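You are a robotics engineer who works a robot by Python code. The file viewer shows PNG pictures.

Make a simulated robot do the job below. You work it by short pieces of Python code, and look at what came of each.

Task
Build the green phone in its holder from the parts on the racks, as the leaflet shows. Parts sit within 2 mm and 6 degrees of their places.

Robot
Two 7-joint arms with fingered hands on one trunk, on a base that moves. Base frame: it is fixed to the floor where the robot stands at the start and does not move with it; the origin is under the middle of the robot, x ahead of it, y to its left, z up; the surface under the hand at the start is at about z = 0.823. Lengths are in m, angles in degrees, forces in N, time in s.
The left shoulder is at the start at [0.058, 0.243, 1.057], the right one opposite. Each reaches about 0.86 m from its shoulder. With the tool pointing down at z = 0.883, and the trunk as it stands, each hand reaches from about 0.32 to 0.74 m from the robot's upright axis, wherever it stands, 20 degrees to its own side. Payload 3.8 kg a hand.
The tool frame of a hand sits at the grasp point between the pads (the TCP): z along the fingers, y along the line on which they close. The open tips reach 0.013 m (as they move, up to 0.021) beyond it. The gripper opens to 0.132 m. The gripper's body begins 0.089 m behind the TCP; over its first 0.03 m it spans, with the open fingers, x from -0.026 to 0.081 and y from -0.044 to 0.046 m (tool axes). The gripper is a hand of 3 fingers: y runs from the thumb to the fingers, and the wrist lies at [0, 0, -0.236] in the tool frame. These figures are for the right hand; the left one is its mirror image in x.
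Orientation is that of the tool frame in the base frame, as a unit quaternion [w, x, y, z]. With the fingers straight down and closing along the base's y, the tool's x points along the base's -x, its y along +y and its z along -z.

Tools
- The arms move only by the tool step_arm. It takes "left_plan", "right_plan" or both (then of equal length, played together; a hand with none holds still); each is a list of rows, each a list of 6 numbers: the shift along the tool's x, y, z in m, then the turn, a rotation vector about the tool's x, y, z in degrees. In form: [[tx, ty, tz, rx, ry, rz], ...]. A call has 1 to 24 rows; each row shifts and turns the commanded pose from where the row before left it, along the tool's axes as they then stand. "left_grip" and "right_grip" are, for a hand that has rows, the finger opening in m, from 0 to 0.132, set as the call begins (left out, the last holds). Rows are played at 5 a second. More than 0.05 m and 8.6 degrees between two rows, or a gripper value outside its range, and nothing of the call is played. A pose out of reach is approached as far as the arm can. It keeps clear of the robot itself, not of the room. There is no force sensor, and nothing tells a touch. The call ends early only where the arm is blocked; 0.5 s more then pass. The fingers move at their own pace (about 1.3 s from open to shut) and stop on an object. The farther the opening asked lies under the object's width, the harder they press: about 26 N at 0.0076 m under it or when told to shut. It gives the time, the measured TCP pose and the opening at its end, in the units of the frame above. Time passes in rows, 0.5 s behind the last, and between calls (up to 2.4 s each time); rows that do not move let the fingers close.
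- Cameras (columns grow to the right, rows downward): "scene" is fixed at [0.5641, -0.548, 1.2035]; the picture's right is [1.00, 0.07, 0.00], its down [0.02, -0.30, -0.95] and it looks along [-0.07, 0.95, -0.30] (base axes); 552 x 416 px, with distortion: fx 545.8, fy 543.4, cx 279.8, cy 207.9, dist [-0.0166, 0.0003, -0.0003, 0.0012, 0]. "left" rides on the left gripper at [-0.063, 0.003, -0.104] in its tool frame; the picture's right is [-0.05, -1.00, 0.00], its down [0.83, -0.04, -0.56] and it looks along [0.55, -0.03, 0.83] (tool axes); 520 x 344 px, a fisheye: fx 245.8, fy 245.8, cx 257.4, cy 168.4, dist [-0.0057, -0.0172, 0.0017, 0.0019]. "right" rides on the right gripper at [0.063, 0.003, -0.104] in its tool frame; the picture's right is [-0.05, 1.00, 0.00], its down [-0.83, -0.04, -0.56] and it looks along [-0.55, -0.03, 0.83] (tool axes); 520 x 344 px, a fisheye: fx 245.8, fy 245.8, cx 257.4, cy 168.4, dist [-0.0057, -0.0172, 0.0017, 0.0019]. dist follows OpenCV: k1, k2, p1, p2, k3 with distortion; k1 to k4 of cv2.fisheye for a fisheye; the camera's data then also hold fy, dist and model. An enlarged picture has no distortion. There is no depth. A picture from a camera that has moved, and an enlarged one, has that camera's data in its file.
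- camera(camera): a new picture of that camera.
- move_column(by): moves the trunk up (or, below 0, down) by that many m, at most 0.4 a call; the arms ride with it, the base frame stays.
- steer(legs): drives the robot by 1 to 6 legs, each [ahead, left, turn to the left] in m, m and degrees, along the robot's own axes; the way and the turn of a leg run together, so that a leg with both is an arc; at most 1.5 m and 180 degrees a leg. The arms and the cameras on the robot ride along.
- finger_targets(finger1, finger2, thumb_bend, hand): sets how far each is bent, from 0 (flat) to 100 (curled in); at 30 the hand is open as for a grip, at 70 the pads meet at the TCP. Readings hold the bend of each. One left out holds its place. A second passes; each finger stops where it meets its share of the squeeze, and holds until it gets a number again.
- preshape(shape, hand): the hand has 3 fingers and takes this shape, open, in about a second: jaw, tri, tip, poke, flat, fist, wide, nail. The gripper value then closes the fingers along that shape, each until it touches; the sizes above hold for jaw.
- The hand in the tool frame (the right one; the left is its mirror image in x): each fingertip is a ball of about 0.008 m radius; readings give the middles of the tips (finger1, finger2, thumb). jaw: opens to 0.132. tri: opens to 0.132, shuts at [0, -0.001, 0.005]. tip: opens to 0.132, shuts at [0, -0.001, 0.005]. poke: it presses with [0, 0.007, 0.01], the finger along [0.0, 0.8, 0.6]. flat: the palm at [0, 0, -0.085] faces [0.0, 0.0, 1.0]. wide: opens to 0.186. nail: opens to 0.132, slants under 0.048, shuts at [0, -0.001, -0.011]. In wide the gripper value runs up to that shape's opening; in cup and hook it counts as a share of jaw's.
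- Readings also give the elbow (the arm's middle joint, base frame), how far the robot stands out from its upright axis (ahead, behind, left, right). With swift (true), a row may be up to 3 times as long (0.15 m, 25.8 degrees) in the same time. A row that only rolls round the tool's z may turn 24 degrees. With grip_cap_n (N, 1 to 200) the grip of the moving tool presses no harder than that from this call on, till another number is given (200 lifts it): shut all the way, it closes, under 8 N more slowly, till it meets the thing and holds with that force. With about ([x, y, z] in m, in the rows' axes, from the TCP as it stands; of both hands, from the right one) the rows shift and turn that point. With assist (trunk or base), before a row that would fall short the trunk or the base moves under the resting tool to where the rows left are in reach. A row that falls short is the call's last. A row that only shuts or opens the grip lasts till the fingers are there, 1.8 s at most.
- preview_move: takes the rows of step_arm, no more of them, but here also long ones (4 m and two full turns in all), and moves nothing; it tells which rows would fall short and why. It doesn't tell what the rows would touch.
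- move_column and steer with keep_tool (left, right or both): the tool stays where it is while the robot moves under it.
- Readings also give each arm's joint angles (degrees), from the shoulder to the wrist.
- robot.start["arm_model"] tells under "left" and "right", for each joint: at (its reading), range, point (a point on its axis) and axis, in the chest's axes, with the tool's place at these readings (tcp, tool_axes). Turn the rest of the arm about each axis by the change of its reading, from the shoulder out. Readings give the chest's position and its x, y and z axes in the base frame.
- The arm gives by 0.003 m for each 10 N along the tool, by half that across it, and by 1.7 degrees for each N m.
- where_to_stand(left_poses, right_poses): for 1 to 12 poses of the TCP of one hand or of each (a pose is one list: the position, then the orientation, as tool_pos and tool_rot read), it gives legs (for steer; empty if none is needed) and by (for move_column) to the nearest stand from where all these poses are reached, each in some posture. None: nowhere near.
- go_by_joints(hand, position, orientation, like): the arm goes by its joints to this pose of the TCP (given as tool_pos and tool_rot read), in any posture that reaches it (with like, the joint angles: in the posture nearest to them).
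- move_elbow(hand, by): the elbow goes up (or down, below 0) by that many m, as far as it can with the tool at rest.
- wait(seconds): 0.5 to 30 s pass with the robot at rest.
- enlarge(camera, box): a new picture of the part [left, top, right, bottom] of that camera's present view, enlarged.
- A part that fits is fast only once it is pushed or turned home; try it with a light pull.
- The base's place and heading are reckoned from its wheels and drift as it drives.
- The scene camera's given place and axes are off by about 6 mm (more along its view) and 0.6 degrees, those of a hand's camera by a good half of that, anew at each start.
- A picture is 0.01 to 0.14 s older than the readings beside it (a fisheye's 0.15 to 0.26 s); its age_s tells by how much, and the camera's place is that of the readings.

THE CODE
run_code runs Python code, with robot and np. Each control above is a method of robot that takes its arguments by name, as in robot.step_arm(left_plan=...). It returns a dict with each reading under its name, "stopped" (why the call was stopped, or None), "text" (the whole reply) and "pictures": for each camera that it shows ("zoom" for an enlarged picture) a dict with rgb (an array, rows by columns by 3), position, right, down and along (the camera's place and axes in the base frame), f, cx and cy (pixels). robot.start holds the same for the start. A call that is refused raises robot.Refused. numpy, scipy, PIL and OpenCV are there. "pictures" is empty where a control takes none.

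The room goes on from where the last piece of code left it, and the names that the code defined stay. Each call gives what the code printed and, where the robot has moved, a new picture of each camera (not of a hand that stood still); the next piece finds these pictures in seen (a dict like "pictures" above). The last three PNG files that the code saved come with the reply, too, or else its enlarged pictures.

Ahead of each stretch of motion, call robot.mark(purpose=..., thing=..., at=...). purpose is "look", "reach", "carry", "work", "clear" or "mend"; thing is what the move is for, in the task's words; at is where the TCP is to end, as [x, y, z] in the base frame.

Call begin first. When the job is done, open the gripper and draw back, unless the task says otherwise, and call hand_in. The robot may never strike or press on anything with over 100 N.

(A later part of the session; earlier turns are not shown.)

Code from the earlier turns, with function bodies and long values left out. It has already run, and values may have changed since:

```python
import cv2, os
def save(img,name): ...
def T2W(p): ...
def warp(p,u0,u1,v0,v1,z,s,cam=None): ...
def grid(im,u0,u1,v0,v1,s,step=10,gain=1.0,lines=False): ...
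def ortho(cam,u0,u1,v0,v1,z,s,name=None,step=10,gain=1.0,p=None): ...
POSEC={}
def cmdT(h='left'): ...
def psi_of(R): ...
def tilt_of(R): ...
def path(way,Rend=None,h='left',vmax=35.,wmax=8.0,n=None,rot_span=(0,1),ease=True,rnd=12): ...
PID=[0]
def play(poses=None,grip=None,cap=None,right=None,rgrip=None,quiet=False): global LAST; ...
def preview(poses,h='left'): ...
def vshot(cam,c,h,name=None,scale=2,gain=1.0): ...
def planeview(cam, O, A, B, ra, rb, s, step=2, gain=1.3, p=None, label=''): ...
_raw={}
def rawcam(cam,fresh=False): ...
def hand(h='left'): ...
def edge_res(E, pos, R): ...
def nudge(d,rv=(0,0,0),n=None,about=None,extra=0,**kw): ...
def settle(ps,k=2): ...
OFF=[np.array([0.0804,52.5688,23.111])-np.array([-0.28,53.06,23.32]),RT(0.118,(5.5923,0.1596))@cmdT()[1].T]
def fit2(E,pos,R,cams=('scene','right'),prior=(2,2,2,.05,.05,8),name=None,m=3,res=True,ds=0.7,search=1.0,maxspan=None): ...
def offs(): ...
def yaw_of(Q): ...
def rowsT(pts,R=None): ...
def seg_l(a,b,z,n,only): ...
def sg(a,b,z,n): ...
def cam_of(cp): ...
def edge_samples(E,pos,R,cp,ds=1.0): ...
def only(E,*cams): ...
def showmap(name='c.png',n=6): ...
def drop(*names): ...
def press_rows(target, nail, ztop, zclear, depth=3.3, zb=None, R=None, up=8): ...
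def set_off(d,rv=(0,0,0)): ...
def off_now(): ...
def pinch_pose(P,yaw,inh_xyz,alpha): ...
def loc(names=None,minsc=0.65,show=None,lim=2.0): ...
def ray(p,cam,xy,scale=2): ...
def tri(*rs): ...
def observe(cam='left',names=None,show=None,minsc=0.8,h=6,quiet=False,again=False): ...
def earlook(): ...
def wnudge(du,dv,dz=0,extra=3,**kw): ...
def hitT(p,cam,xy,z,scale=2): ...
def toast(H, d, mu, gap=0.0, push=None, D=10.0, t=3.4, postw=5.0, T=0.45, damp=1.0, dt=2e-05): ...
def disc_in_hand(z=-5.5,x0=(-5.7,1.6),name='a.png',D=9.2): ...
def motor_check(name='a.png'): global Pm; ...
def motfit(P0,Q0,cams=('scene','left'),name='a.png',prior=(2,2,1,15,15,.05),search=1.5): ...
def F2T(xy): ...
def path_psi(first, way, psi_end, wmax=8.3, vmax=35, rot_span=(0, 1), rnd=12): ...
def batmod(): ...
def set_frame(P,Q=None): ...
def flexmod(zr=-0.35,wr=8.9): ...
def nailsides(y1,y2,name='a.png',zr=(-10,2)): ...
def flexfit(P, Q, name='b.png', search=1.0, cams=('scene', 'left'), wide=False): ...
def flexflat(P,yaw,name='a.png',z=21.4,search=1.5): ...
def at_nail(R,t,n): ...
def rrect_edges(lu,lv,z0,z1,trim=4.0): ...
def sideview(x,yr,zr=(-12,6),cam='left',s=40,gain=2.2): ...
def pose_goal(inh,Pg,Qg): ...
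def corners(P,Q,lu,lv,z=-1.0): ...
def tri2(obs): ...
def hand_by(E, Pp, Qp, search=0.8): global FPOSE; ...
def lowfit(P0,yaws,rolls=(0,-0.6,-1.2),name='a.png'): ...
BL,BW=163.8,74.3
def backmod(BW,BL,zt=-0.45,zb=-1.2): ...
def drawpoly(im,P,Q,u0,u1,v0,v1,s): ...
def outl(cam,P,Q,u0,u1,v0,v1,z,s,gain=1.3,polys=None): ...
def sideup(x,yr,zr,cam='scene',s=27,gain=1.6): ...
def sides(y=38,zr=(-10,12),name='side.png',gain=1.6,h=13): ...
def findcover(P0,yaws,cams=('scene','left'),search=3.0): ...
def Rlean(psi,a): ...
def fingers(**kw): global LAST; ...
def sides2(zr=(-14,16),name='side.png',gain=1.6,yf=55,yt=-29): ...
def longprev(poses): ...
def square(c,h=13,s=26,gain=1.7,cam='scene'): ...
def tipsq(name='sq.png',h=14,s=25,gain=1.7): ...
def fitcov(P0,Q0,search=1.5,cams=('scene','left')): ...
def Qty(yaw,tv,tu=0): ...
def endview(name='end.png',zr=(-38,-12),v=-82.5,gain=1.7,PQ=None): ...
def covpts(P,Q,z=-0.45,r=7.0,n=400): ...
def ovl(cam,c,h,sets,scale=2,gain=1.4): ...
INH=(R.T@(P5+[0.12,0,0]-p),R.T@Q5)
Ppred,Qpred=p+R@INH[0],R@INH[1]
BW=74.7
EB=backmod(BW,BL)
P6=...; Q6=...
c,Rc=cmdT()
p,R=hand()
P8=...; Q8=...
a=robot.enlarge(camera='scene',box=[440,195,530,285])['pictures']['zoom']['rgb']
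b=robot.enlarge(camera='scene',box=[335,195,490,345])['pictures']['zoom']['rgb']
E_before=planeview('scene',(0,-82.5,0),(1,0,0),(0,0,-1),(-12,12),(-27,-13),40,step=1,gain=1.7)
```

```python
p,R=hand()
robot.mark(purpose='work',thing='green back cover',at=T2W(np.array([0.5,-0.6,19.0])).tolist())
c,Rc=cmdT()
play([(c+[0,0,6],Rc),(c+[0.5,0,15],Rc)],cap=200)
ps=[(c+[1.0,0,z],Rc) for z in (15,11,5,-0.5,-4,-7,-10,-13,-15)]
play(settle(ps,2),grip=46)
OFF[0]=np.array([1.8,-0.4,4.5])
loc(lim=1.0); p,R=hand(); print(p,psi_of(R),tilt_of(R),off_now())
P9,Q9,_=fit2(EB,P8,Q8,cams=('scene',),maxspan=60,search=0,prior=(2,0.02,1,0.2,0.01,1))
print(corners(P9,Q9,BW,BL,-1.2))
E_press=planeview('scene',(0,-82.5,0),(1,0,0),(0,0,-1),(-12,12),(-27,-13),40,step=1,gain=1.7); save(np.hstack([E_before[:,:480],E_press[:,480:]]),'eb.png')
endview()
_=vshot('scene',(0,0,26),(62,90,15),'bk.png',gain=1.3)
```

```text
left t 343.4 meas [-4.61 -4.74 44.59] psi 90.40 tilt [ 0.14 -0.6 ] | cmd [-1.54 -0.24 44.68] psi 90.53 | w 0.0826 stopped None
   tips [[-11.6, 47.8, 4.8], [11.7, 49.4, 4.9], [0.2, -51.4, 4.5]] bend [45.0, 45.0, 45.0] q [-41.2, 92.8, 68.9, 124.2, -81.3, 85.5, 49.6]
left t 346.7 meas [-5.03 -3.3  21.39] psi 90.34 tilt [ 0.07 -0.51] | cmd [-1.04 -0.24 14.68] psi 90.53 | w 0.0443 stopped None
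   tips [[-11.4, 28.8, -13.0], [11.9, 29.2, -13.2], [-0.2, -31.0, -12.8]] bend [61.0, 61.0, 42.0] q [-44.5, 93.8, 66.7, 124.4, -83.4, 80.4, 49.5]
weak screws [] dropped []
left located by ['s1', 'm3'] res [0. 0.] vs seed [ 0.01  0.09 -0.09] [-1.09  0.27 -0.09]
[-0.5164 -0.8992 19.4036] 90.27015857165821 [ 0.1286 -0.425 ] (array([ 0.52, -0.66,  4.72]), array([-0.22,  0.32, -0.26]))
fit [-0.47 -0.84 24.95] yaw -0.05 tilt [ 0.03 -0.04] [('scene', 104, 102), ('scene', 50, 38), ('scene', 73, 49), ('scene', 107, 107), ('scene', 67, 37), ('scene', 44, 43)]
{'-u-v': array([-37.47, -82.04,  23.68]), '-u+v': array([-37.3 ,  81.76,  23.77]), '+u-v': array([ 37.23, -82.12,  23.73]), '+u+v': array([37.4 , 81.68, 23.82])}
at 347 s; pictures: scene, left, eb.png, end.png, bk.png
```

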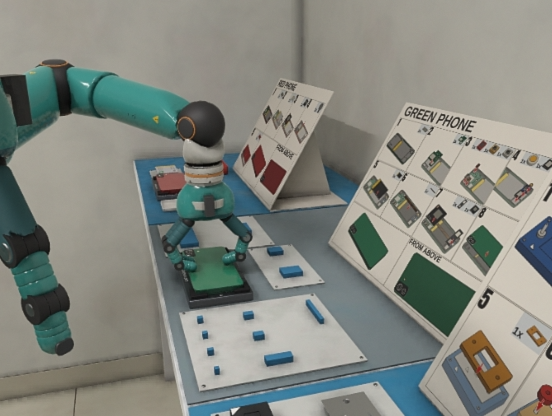

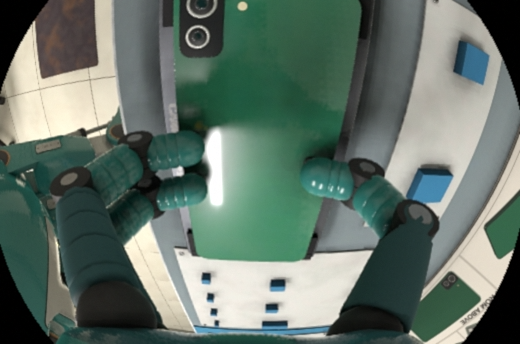

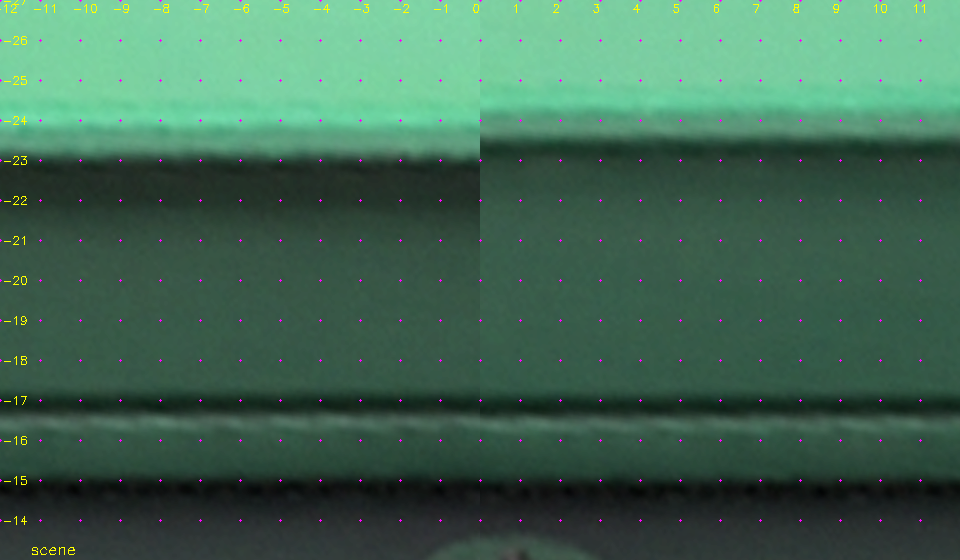

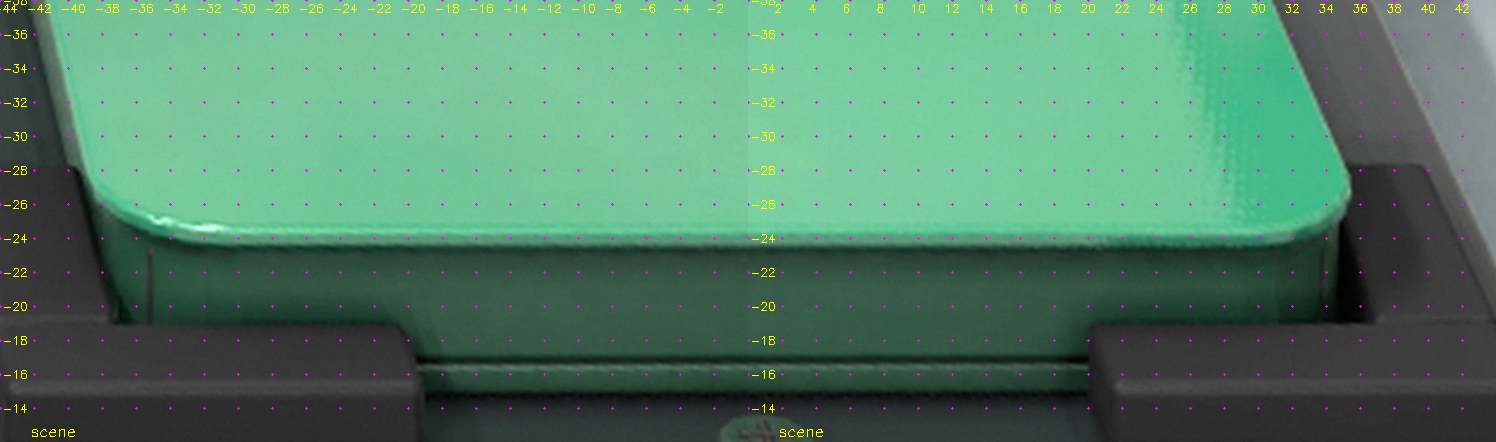

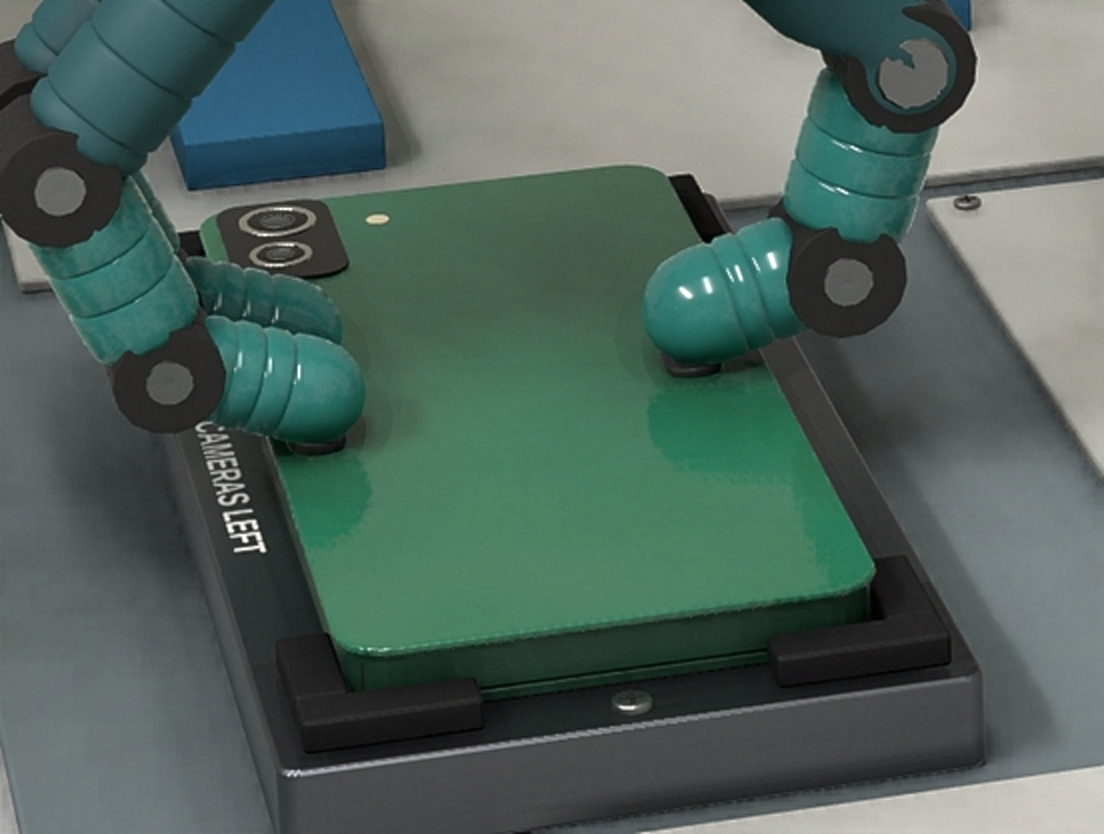

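```python
def flash(cam='left',P=P9,z=24.3):
    c=np.array([P[0]-10,P[1]+69.75]); p,im=ortho(cam,c[0]-5,c[0]+5,c[1]-5,c[1]+5,z,30)
    r=im[...,0].astype(float); m=r>(r.max()+np.median(r))/2; ys,xs=np.nonzero(m)
    return np.array([c[0]+5-(ys.mean()+.5)/30,c[1]+5-(xs.mean()+.5)/30])
fl,fs=flash('left'),flash('scene'); print('flash dot left',fl,'scene',fs,'-> cover centre',fl-[-10,69.75])
for z in (23.9,24.3,24.7): print(z,flash('left',z=z),flash('scene',z=z))
ims=[]
for (u0,u1,v0,v1) in ((-48,48,-96,-60),):
    p,im=ortho('left',u0,u1,v0,v1,24.0,8); ims.append(grid(im,u0,u1,v0,v1,8,4,1.6))
p,im=ortho('left',-48,48,55,92,24.0,8); ims.insert(0,grid(im,-48,48,55,92,8,4,1.8))
save(np.hstack(ims),'tops.png')
# side view along the near long side, far end
im1=planeview('scene',(-37.5,0,0),(0,-1,0),(0,0,-1),(-95,95),(-30,-8),7,step=4,gain=2.2); save(im1,'long.png')
_=vshot('scene',(-34,-78,21),(9,9,7),'corner.png',gain=2.0)
```

```text
flash dot left [-10.2877  69.3902] scene [-10.0027  70.3701] -> cover centre [-0.2877 -0.3598]
23.9 [-10.3091  69.4181] [-9.8808 71.3585]
24.3 [-10.2881  69.3902] [-10.0047  70.371 ]
24.7 [-10.2681  69.3597] [-10.1329  69.4018]
at 347 s; pictures: tops.png, long.png, corner.png
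```

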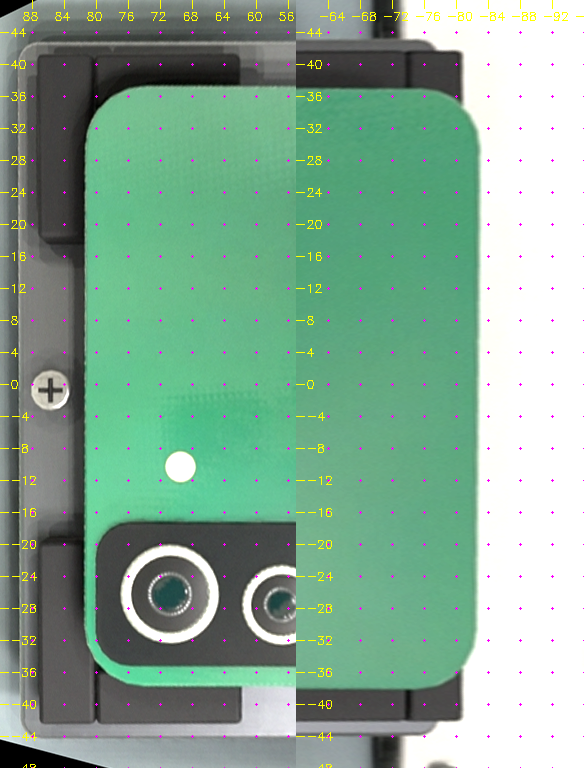

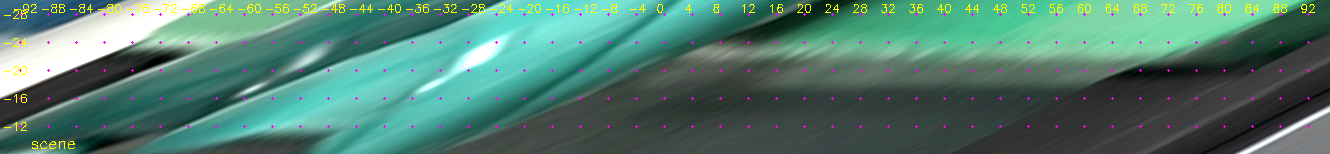

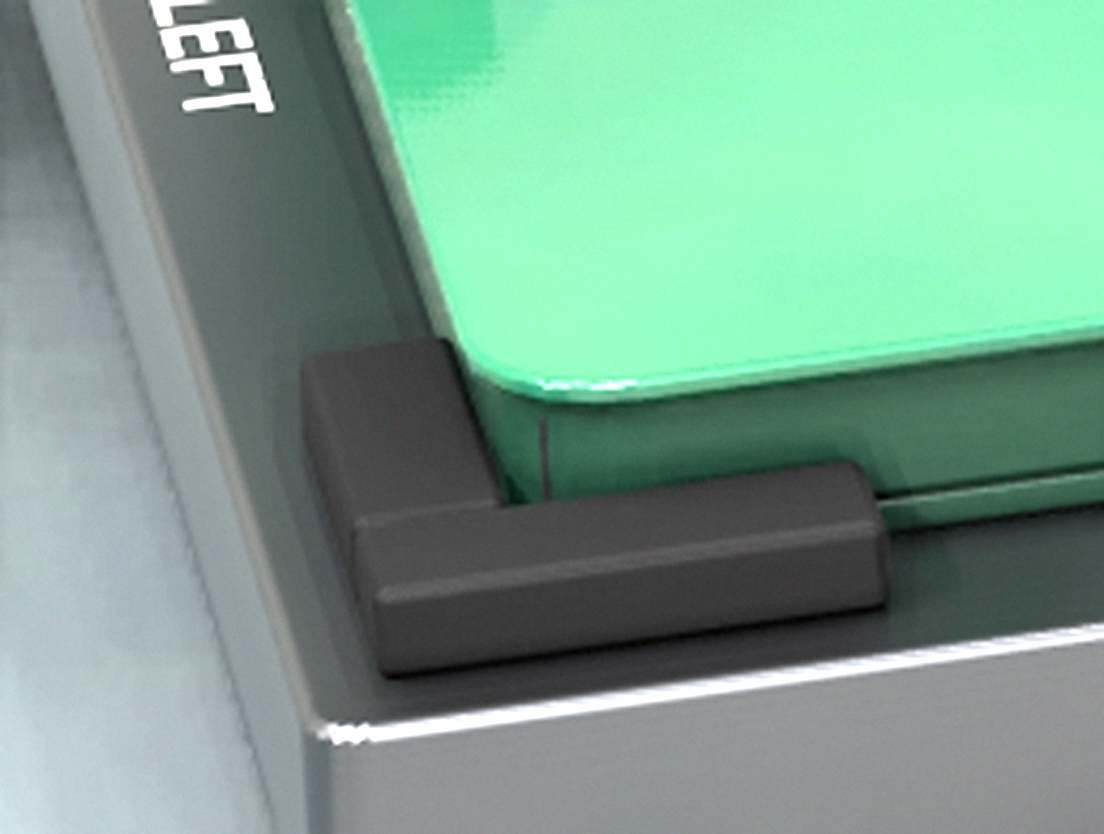

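```python
print([k for k in _raw.keys()][-10:],PID[0])
for pid in sorted({k[1] for k in _raw if k[0]=='left'})[-5:]:
    p=_raw['left',pid]
    if ('left',pid) not in POSEC: continue
    for z in (24.5,):
        c=np.array([-10.4,69.2]); im=warp(p,c[0]-5,c[0]+5,c[1]-5,c[1]+5,z,30,'left')
        r=im[...,0].astype(float); w=np.clip(r-np.median(r)-0.3*(r.max()-np.median(r)),0,None); ys,xs=np.indices(r.shape)
        print(pid,z,np.round([c[0]+5-((ys*w).sum()/w.sum()+.5)/30,c[1]+5-((xs*w).sum()/w.sum()+.5)/30],2))
# frame's near face before/after (groove line and its lower edge)
def prof(im): 
    g=im[:,100:860].astype(float).mean((1,2)); return g
a,b=prof(E_before),prof(E_press); zz=27-(np.arange(len(a))+.5)/40
for lo,hi in((22.5,24.6),(15.8,17.6),(14.4,15.6)):
    k=(zz>lo)&(zz<hi); best=min(range(-30,31),key=lambda s:np.var(np.gradient(np.roll(b,s))[k]-np.gradient(a)[k])); print(lo,hi,'rose by',best/40)
```

```text
[('left', 197), ('scene', 197), ('left', 198), ('scene', 198), ('left', 199), ('scene', 199), ('left', 200), ('scene', 200), ('left', 202), ('scene', 202)] 202
197 24.5 [-12.08  69.48]
198 24.5 [-10.99  68.01]
199 24.5 [-10.44  68.67]
200 24.5 [-11.09  68.62]
202 24.5 [-10.49  69.52]
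22.5 24.6 rose by 0.425
15.8 17.6 rose by 0.0
14.4 15.6 rose by 0.0
at 347 s; pictures: none, as the robot has not moved
```

```python
def dot():
    p=rawcam('left'); c=np.array([-10.4,69.2]); im=warp(p,c[0]-5,c[0]+5,c[1]-5,c[1]+5,24.5,30,'left')
    r=im[...,0].astype(float); w=np.clip(r-np.median(r)-0.3*(r.max()-np.median(r)),0,None); ys,xs=np.indices(r.shape)
    return np.round([c[0]+5-((ys*w).sum()/w.sum()+.5)/30,c[1]+5-((xs*w).sum()/w.sum()+.5)/30],2)
def endshift(ref):
    E=planeview('scene',(0,-82.5,0),(1,0,0),(0,0,-1),(-12,12),(-27,-13),40,step=1,gain=1.7)
    a,b=prof(ref),prof(E); out=[]
    for lo,hi in((23.0,25.0),(15.8,17.6),(14.4,15.6)):
        k=(zz>lo)&(zz<hi); out.append(min(range(-30,31),key=lambda s:np.var(np.gradient(np.roll(b,s))[k]-np.gradient(a)[k]))/40)
    print('cover edge, frame groove, frame foot rose by',out); return E
c,Rc=cmdT()
ps=[(c+d,Rc) for d in ([0,0,3.5],[0,0,7],[0,-0.8,7.3],[0,-1.8,7.3])]
play(settle(ps,2))
OFF[0]=np.array([1.0,0.2,-0.9])
loc(lim=1.0); p,R=hand(); print(p,psi_of(R),tilt_of(R),off_now()); print(dot())
E3=endshift(E_press); save(np.hstack([E_press[:,:480],E3[:,480:]]),'eb.png')
_=vshot('scene',(0,0,26),(62,90,15),'bk.png',gain=1.3)
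```

```text
left t 348.0 meas [-3.61 -5.22 22.69] psi 90.34 tilt [ 0.07 -0.51] | cmd [-1.04 -2.04 21.98] psi 90.53 | w 0.0441 stopped None
   tips [[-12.5, 29.6, -11.2], [12.1, 29.3, -10.9], [0.4, -31.7, -11.5]] bend [60.0, 60.0, 42.0] q [-44.1, 94.0, 66.8, 124.4, -83.2, 80.8, 49.9]
weak screws [] dropped []
left located by ['s1', 'm3'] res [0. 0.] vs seed [ 0.03 -0.01  0.05] [0.17 0.17 0.21]
[ 0.1645 -2.1406 21.0395] 90.31570242773728 [ 0.0964 -0.4057] (array([ 1.2 , -0.1 , -0.94]), array([-0.25,  0.34, -0.22]))
[-10.65  69.41]
cover edge, frame groove, frame foot rose by [0.0, 0.0, 0.0]
at 348 s; pictures: scene, eb.png, bk.png
```

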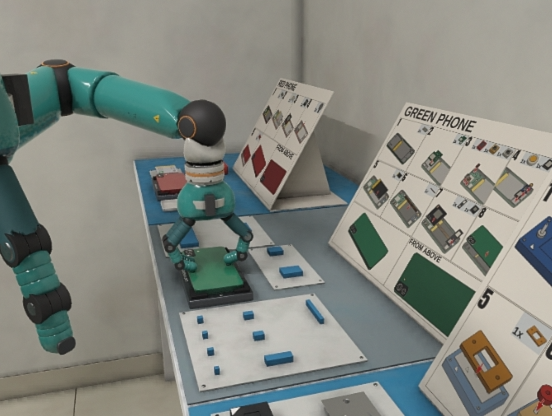

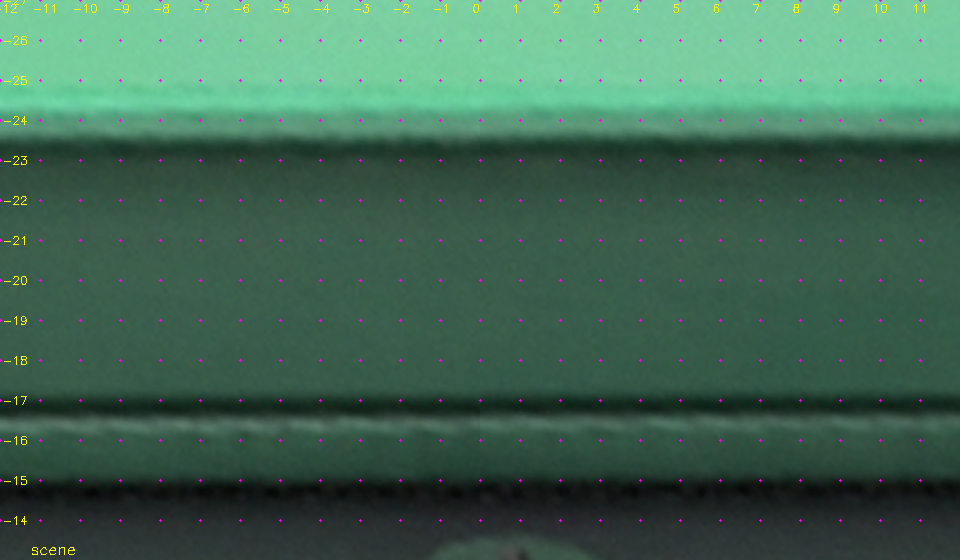

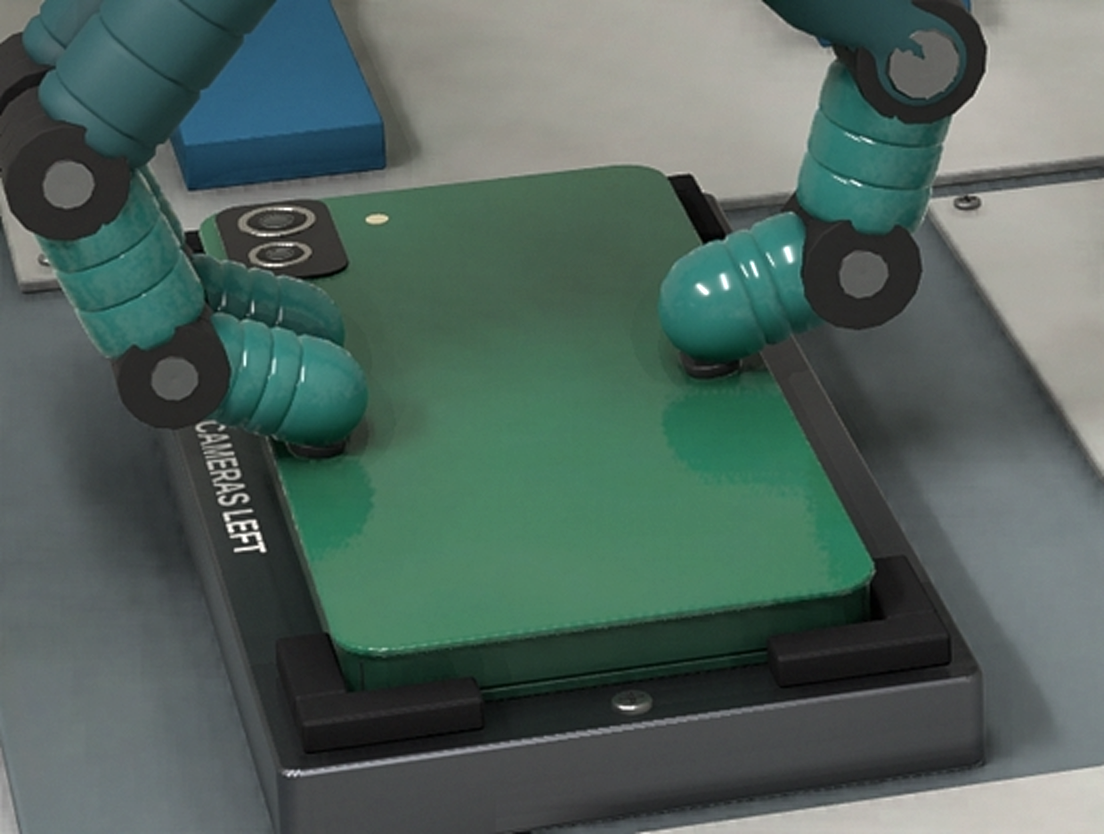

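```python
g=np.array([-0.7,-0.4,28.0])
robot.mark(purpose='work',thing='green back cover',at=T2W(g).tolist())
c,Rc=cmdT()
set_off((1.1,-0.4,-2.8),(-0.22,0.3,-0.15))
up=g-OFF[0]+[0,0,14.5]
play([(c+(up-c)*t,Rc) for t in (0.35,0.75)])
play(settle([(up,Rc),(up,Rc),(up-[0,0,6],Rc),(up-[0,0,12],Rc),(g-OFF[0],Rc)],2),grip=83)
loc(lim=1.0); p,R=hand(); print(p,psi_of(R),tilt_of(R),off_now()); print(dot())
E4=endshift(E_press)
tipsq(); endview()
```

```text
left t 348.8 meas [-4.76 -4.58 37.79] psi 90.40 tilt [-0.02 -0.57] | cmd [-1.61 -0.51 39.47] psi 90.53 | w 0.0439 stopped None
   tips [[-12.5, 31.5, -11.0], [11.6, 30.7, -9.8], [0.4, -31.7, -11.5]] bend [60.0, 60.0, 42.0] q [-42.7, 93.1, 69.1, 124.4, -81.7, 84.1, 49.7]
left t 350.3 meas [-4.86 -4.   28.79] psi 90.40 tilt [ 0.07 -0.51] | cmd [-1.8  0.  30.8] psi 90.53 | w 0.0828 stopped None
   tips [[-11.8, 49.7, 4.9], [12.0, 48.9, 4.6], [-0.5, -51.2, 3.9]] bend [45.0, 45.0, 45.0] q [-42.9, 93.3, 67.4, 124.4, -82.7, 82.6, 49.6]
weak screws [] dropped []
left located by ['s1', 'm3'] res [0. 0.] vs seed [ 0.01 -0.06 -0.02] [ 0.72  0.6  -0.53]
[ 0.1654 -0.5809 28.7989] 90.40221336542314 [ 0.1219 -0.5053] (array([ 1.97, -0.58, -2.  ]), array([-0.23,  0.24, -0.13]))
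[-10.72  69.45]
cover edge, frame groove, frame foot rose by [0.1, 0.0, 0.0]
at 350 s; pictures: scene, left, sq.png, end.png
```

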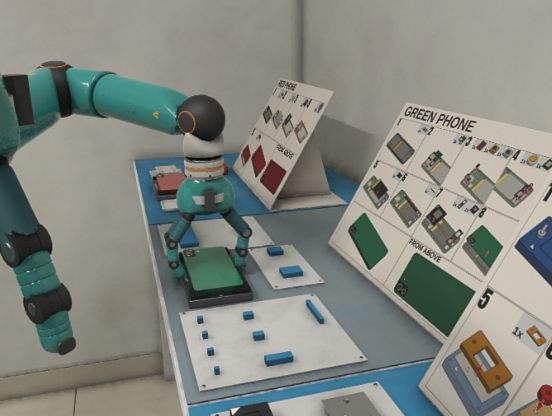

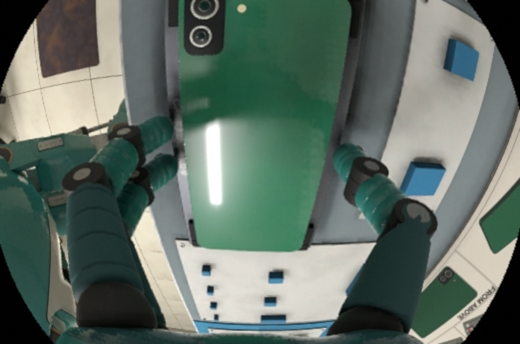

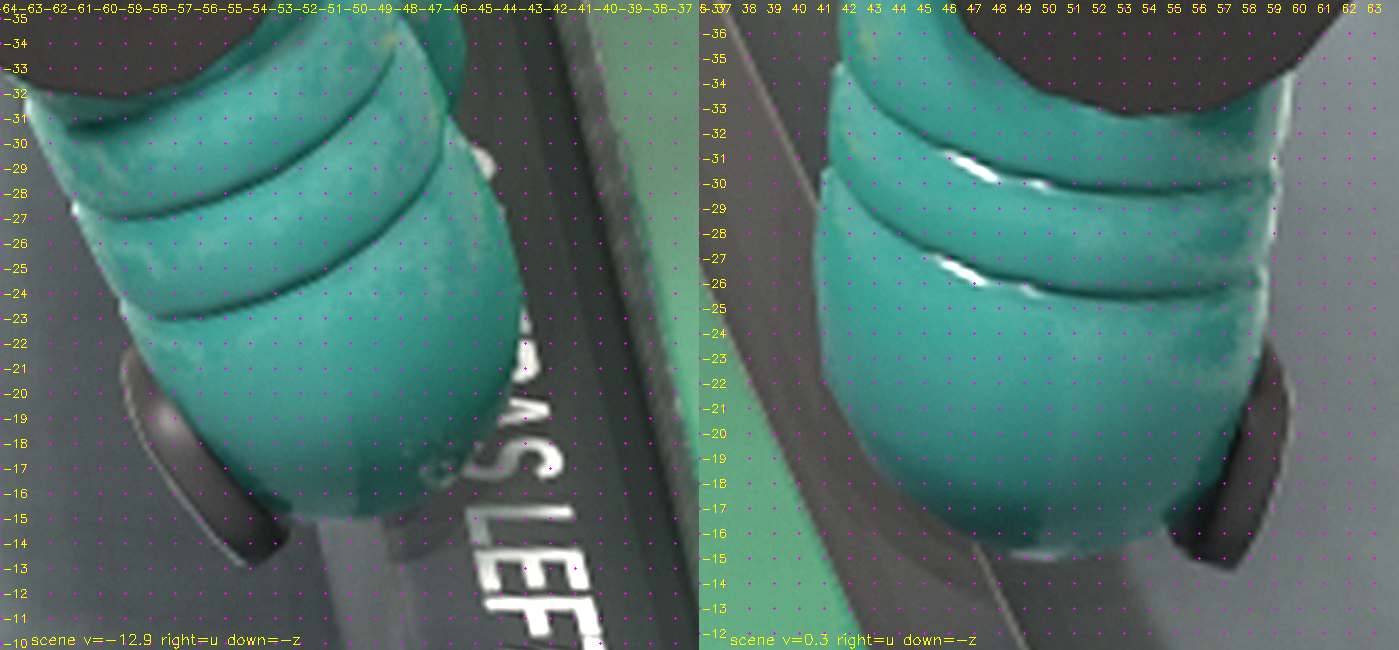

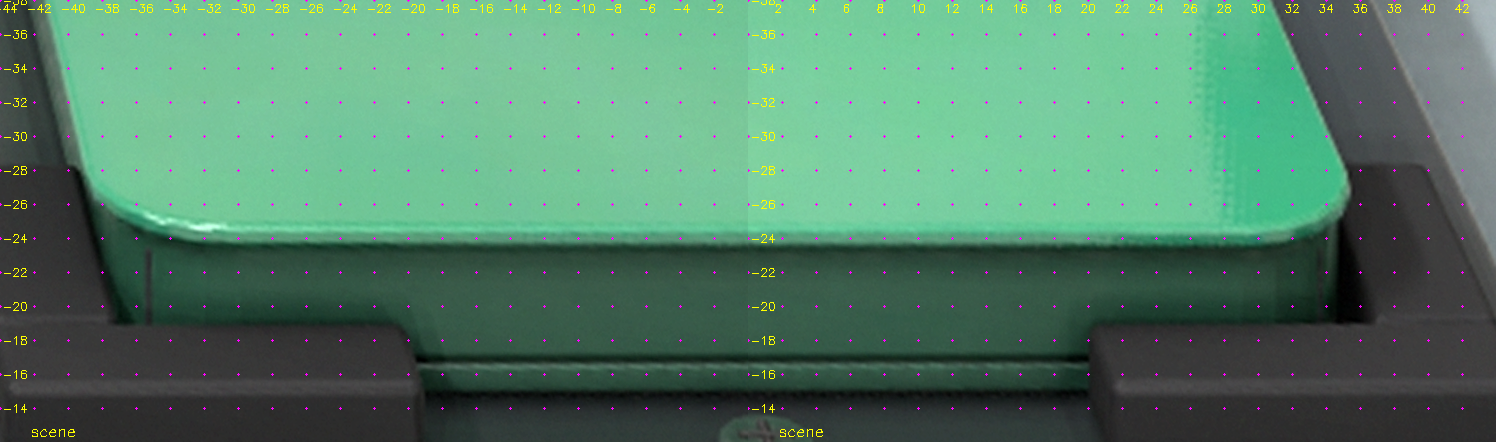

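```python
c,Rc=cmdT()
play([(c,Rc)],grip=70.5,cap=4.5)
E5=endshift(E4); endview('end0.png')
play(settle([(c+[0,0,2.2],Rc)],1))
E6=endshift(E4); endview()
tipsq()
```

```text
left t 351.6 meas [-5.09 -4.03 28.79] psi 90.40 tilt [ 0.14 -0.6 ] | cmd [-1.8  0.  30.8] psi 90.53 | w 0.0728 stopped None
   tips [[-12.6, 42.1, 3.7], [11.9, 42.1, 4.3], [-0.4, -45.4, 3.7]] bend [49.0, 49.0, 48.0] q [-42.9, 93.2, 67.4, 124.4, -82.7, 82.6, 49.6]
cover edge, frame groove, frame foot rose by [0.0, 0.0, 0.0]
left t 352.2 meas [-4.37 -3.55 30.79] psi 90.40 tilt [ 0.14 -0.6 ] | cmd [-1.8  0.  33. ] psi 90.53 | w 0.0722 stopped None
   tips [[-12.6, 42.1, 3.7], [11.9, 42.1, 4.3], [-0.4, -45.4, 3.7]] bend [50.0, 50.0, 48.0] q [-42.7, 93.1, 67.7, 124.4, -82.5, 83.0, 49.6]
cover edge, frame groove, frame foot rose by [-0.75, 0.0, 0.0]
at 352 s; pictures: scene, left, end0.png, end.png, sq.png
```

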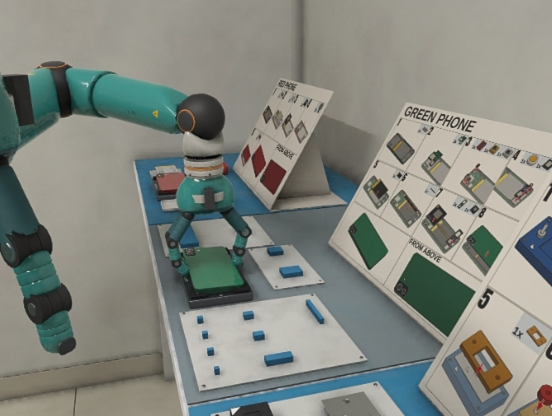

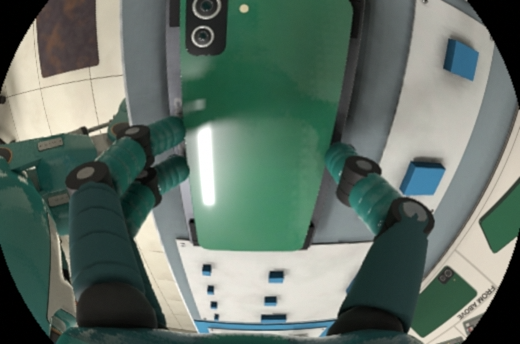

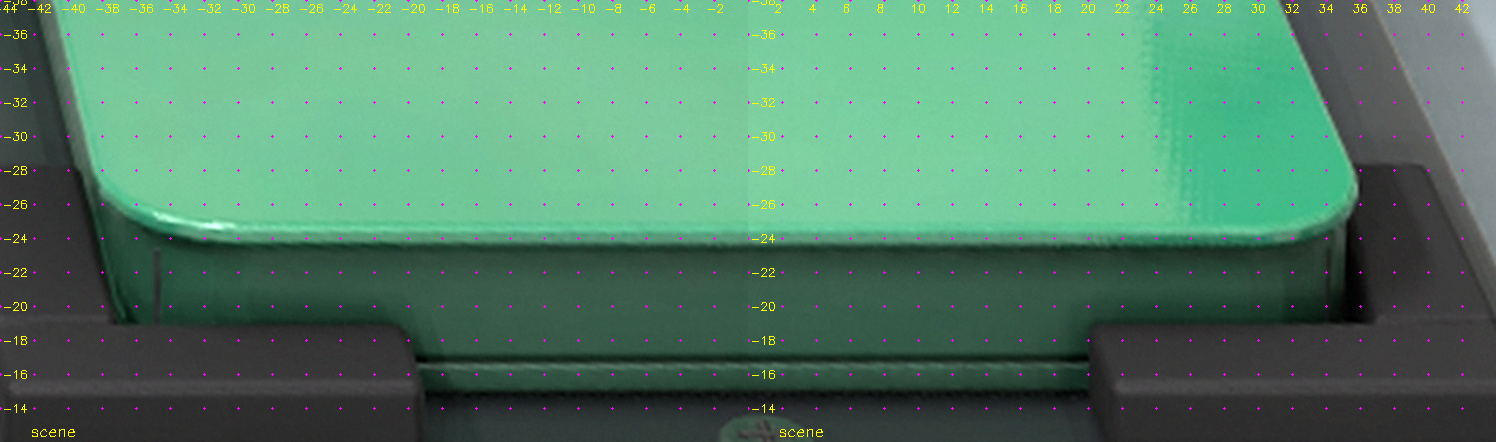

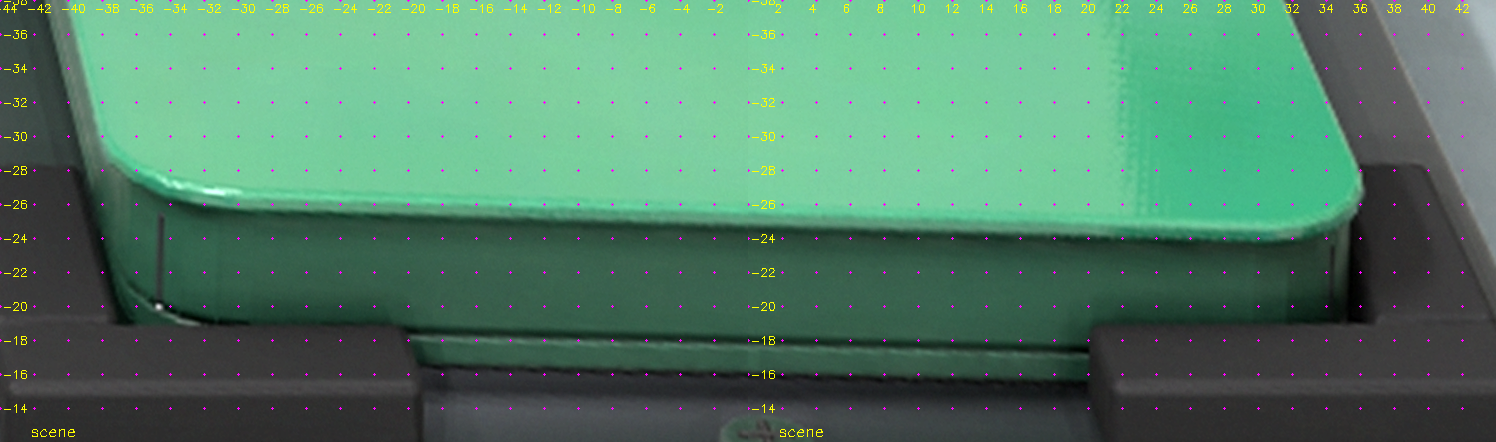

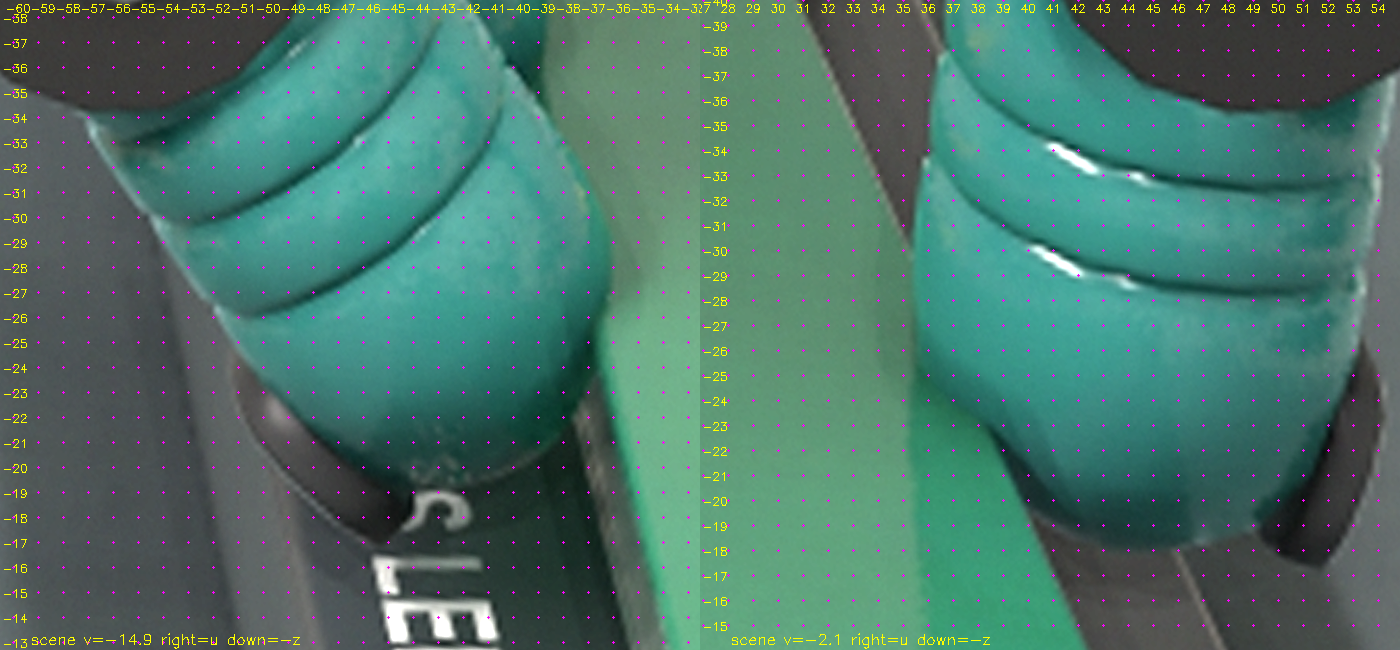

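```python
play(settle([(c+[-0.4,0,-0.7],Rc)],1))
robot.mark(purpose='clear',thing='green phone',at=T2W(np.array([-40,10,130.0])).tolist())
c2,Rc=cmdT()
play([(c2,Rc)],grip=88,cap=200)
E7=endshift(E4); endview()
_=vshot('scene',(0,0,26),(62,90,15),'bk.png',gain=1.3)
```

```text
left t 352.7 meas [-4.07 -3.02 30.09] psi 90.40 tilt [ 0.14 -0.6 ] | cmd [-2.2  0.  30.1] psi 90.53 | w 0.0722 stopped None
   tips [[-12.6, 42.1, 3.7], [11.9, 42.1, 4.3], [-0.4, -45.4, 3.7]] bend [49.0, 49.0, 48.0] q [-42.8, 93.2, 67.3, 124.5, -82.8, 82.6, 49.6]
left t 353.9 meas [-4.12 -2.89 29.99] psi 90.40 tilt [ 0.07 -0.51] | cmd [-2.2  0.  30.1] psi 90.53 | w 0.0854 stopped None
   tips [[-11.4, 50.9, 6.0], [11.7, 51.6, 5.7], [1.0, -53.3, 4.3]] bend [44.0, 44.0, 44.0] q [-42.8, 93.2, 67.3, 124.4, -82.7, 82.6, 49.6]
cover edge, frame groove, frame foot rose by [0.0, 0.0, 0.0]
at 354 s; pictures: scene, left, end.png, bk.png
```

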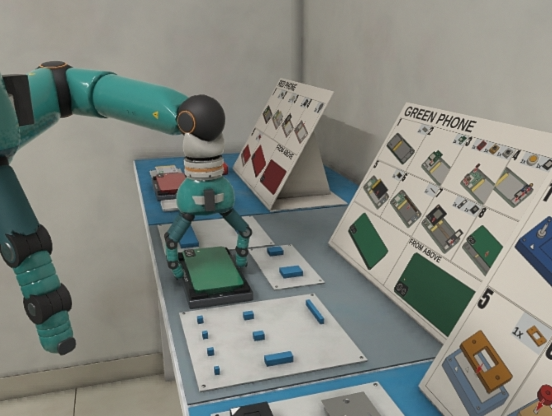

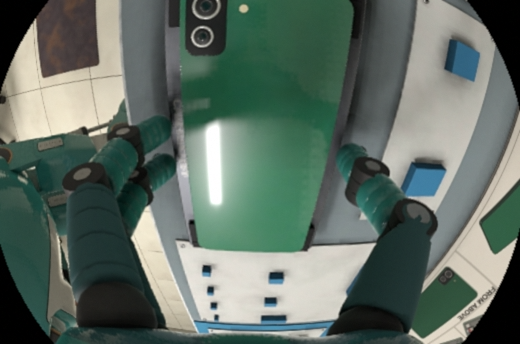

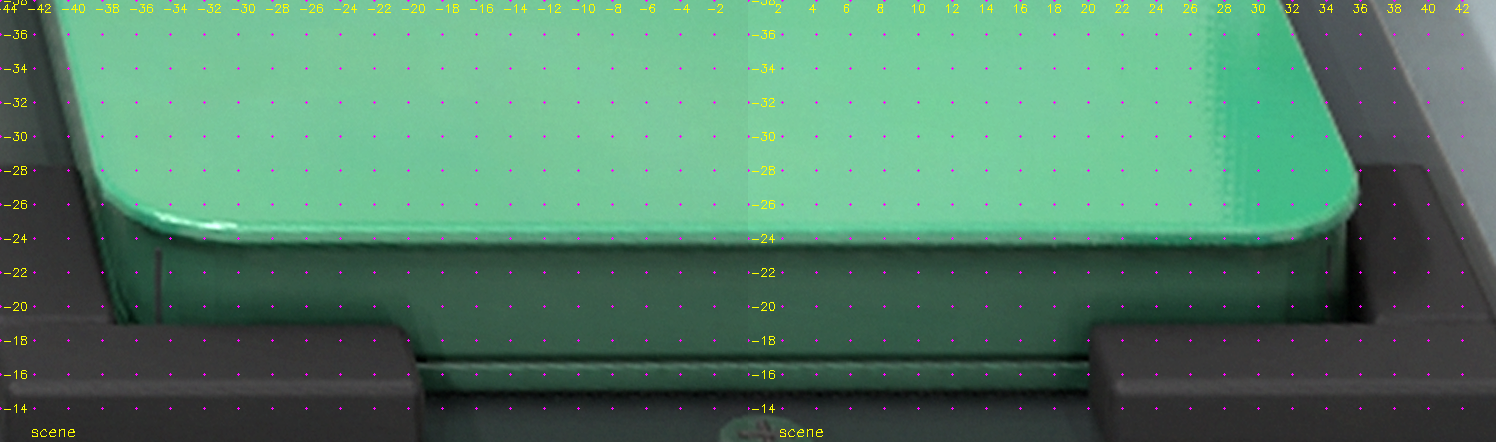

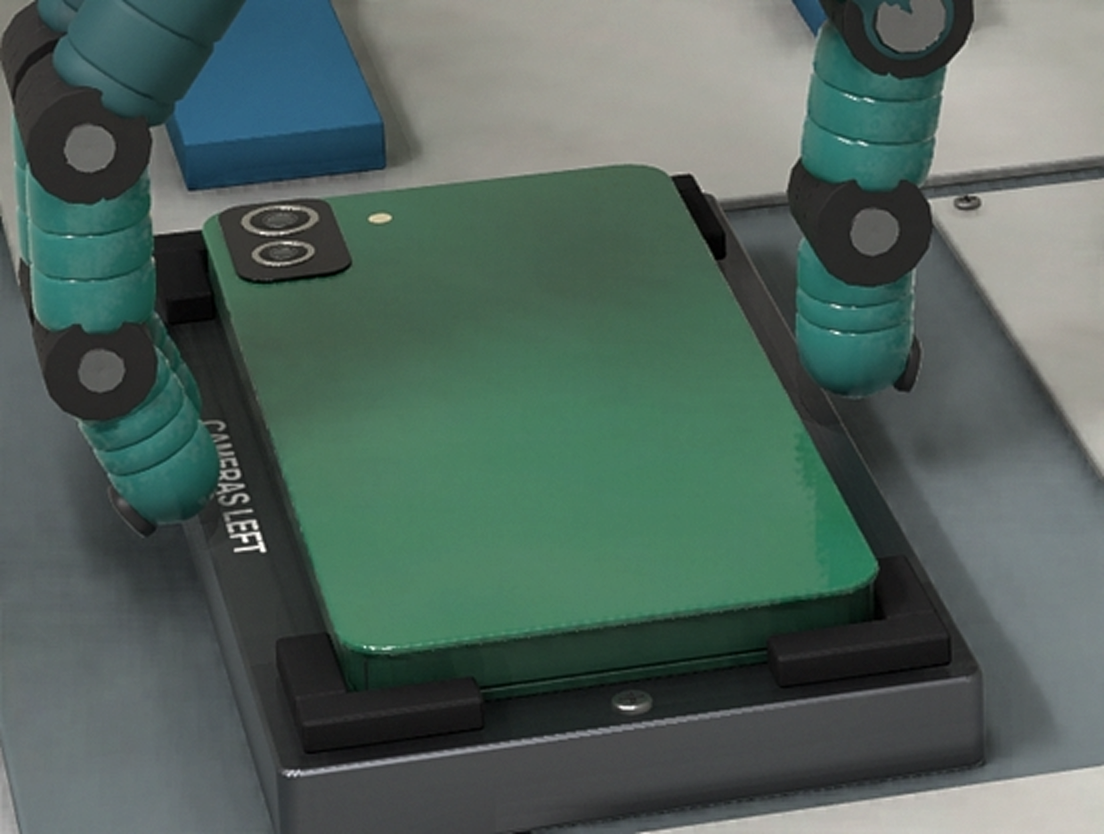

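```python
c,Rc=cmdT()
goal=np.array([0.0,0.0,145.0])
robot.mark(purpose='clear',thing='green phone',at=T2W(goal).tolist())
ps=path([goal-OFF[0]],Rc,n=5)
print(preview(ps))
play(settle(ps,3),grip=132)
loc(lim=1.0); p,R=hand(); print(p,psi_of(R),off_now())
PF,QF,_=fit2(EB,np.array([0.1,-0.3,24.8]),Qty(0,0,0),cams=('scene','left'),maxspan=60,search=0.8,prior=(2,2,1,0.2,0.2,1))
p_,im=ortho('left',-60,60,-105,105,24.3,6,'final_top.png',10,1.3)
a=robot.camera(camera='scene')['pictures']['scene']['rgb']; save(cv2.resize(a,None,fx=2,fy=2,interpolation=cv2.INTER_CUBIC),'sc.png')
a=robot.start['pictures']['scene']['rgb']; save(cv2.resize(a,None,fx=2,fy=2,interpolation=cv2.INTER_CUBIC),'sc0.png')
```

```text
every row is in reach
left fingertips at the last pose, as now bent (base frame): [[0.337, 0.243, 0.962], [0.345, 0.22, 0.963], [0.439, 0.269, 0.965]]
left t 355.6 meas [ -3.59  -2.88 147.69] psi 90.40 tilt [ 0.07 -0.51] | cmd [ -1.97   0.58 147.  ] psi 90.53 | w 0.1302 stopped None
   tips [[-11.7, 73.5, 5.0], [12.9, 74.1, 4.8], [-0.4, -75.4, 3.9]] bend [30.0, 30.0, 31.0] q [-36.5, 94.5, 84.2, 118.2, -71.5, 103.3, 49.7]
weak screws [] dropped []
left no screws seen
[ -0.   0. 145.] 90.40221336542315 (array([ 1.97, -0.58, -2.  ]), array([-0.23,  0.24, -0.13]))
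fit [ 0.05 -0.78 25.04] yaw -0.12 tilt [ 0.03 -0.12] [('scene', 106, 105), ('scene', 81, 79), ('scene', 99, 96), ('scene', 107, 107), ('scene', 81, 81), ('scene', 107, 107), ('left', 77, 68), ('left', 27, 27), ('left', 114, 108), ('left', 104, 72), ('left', 81, 72), ('left', 107, 99)]
at 356 s; pictures: scene, left, final_top.png, sc.png, sc0.png
```

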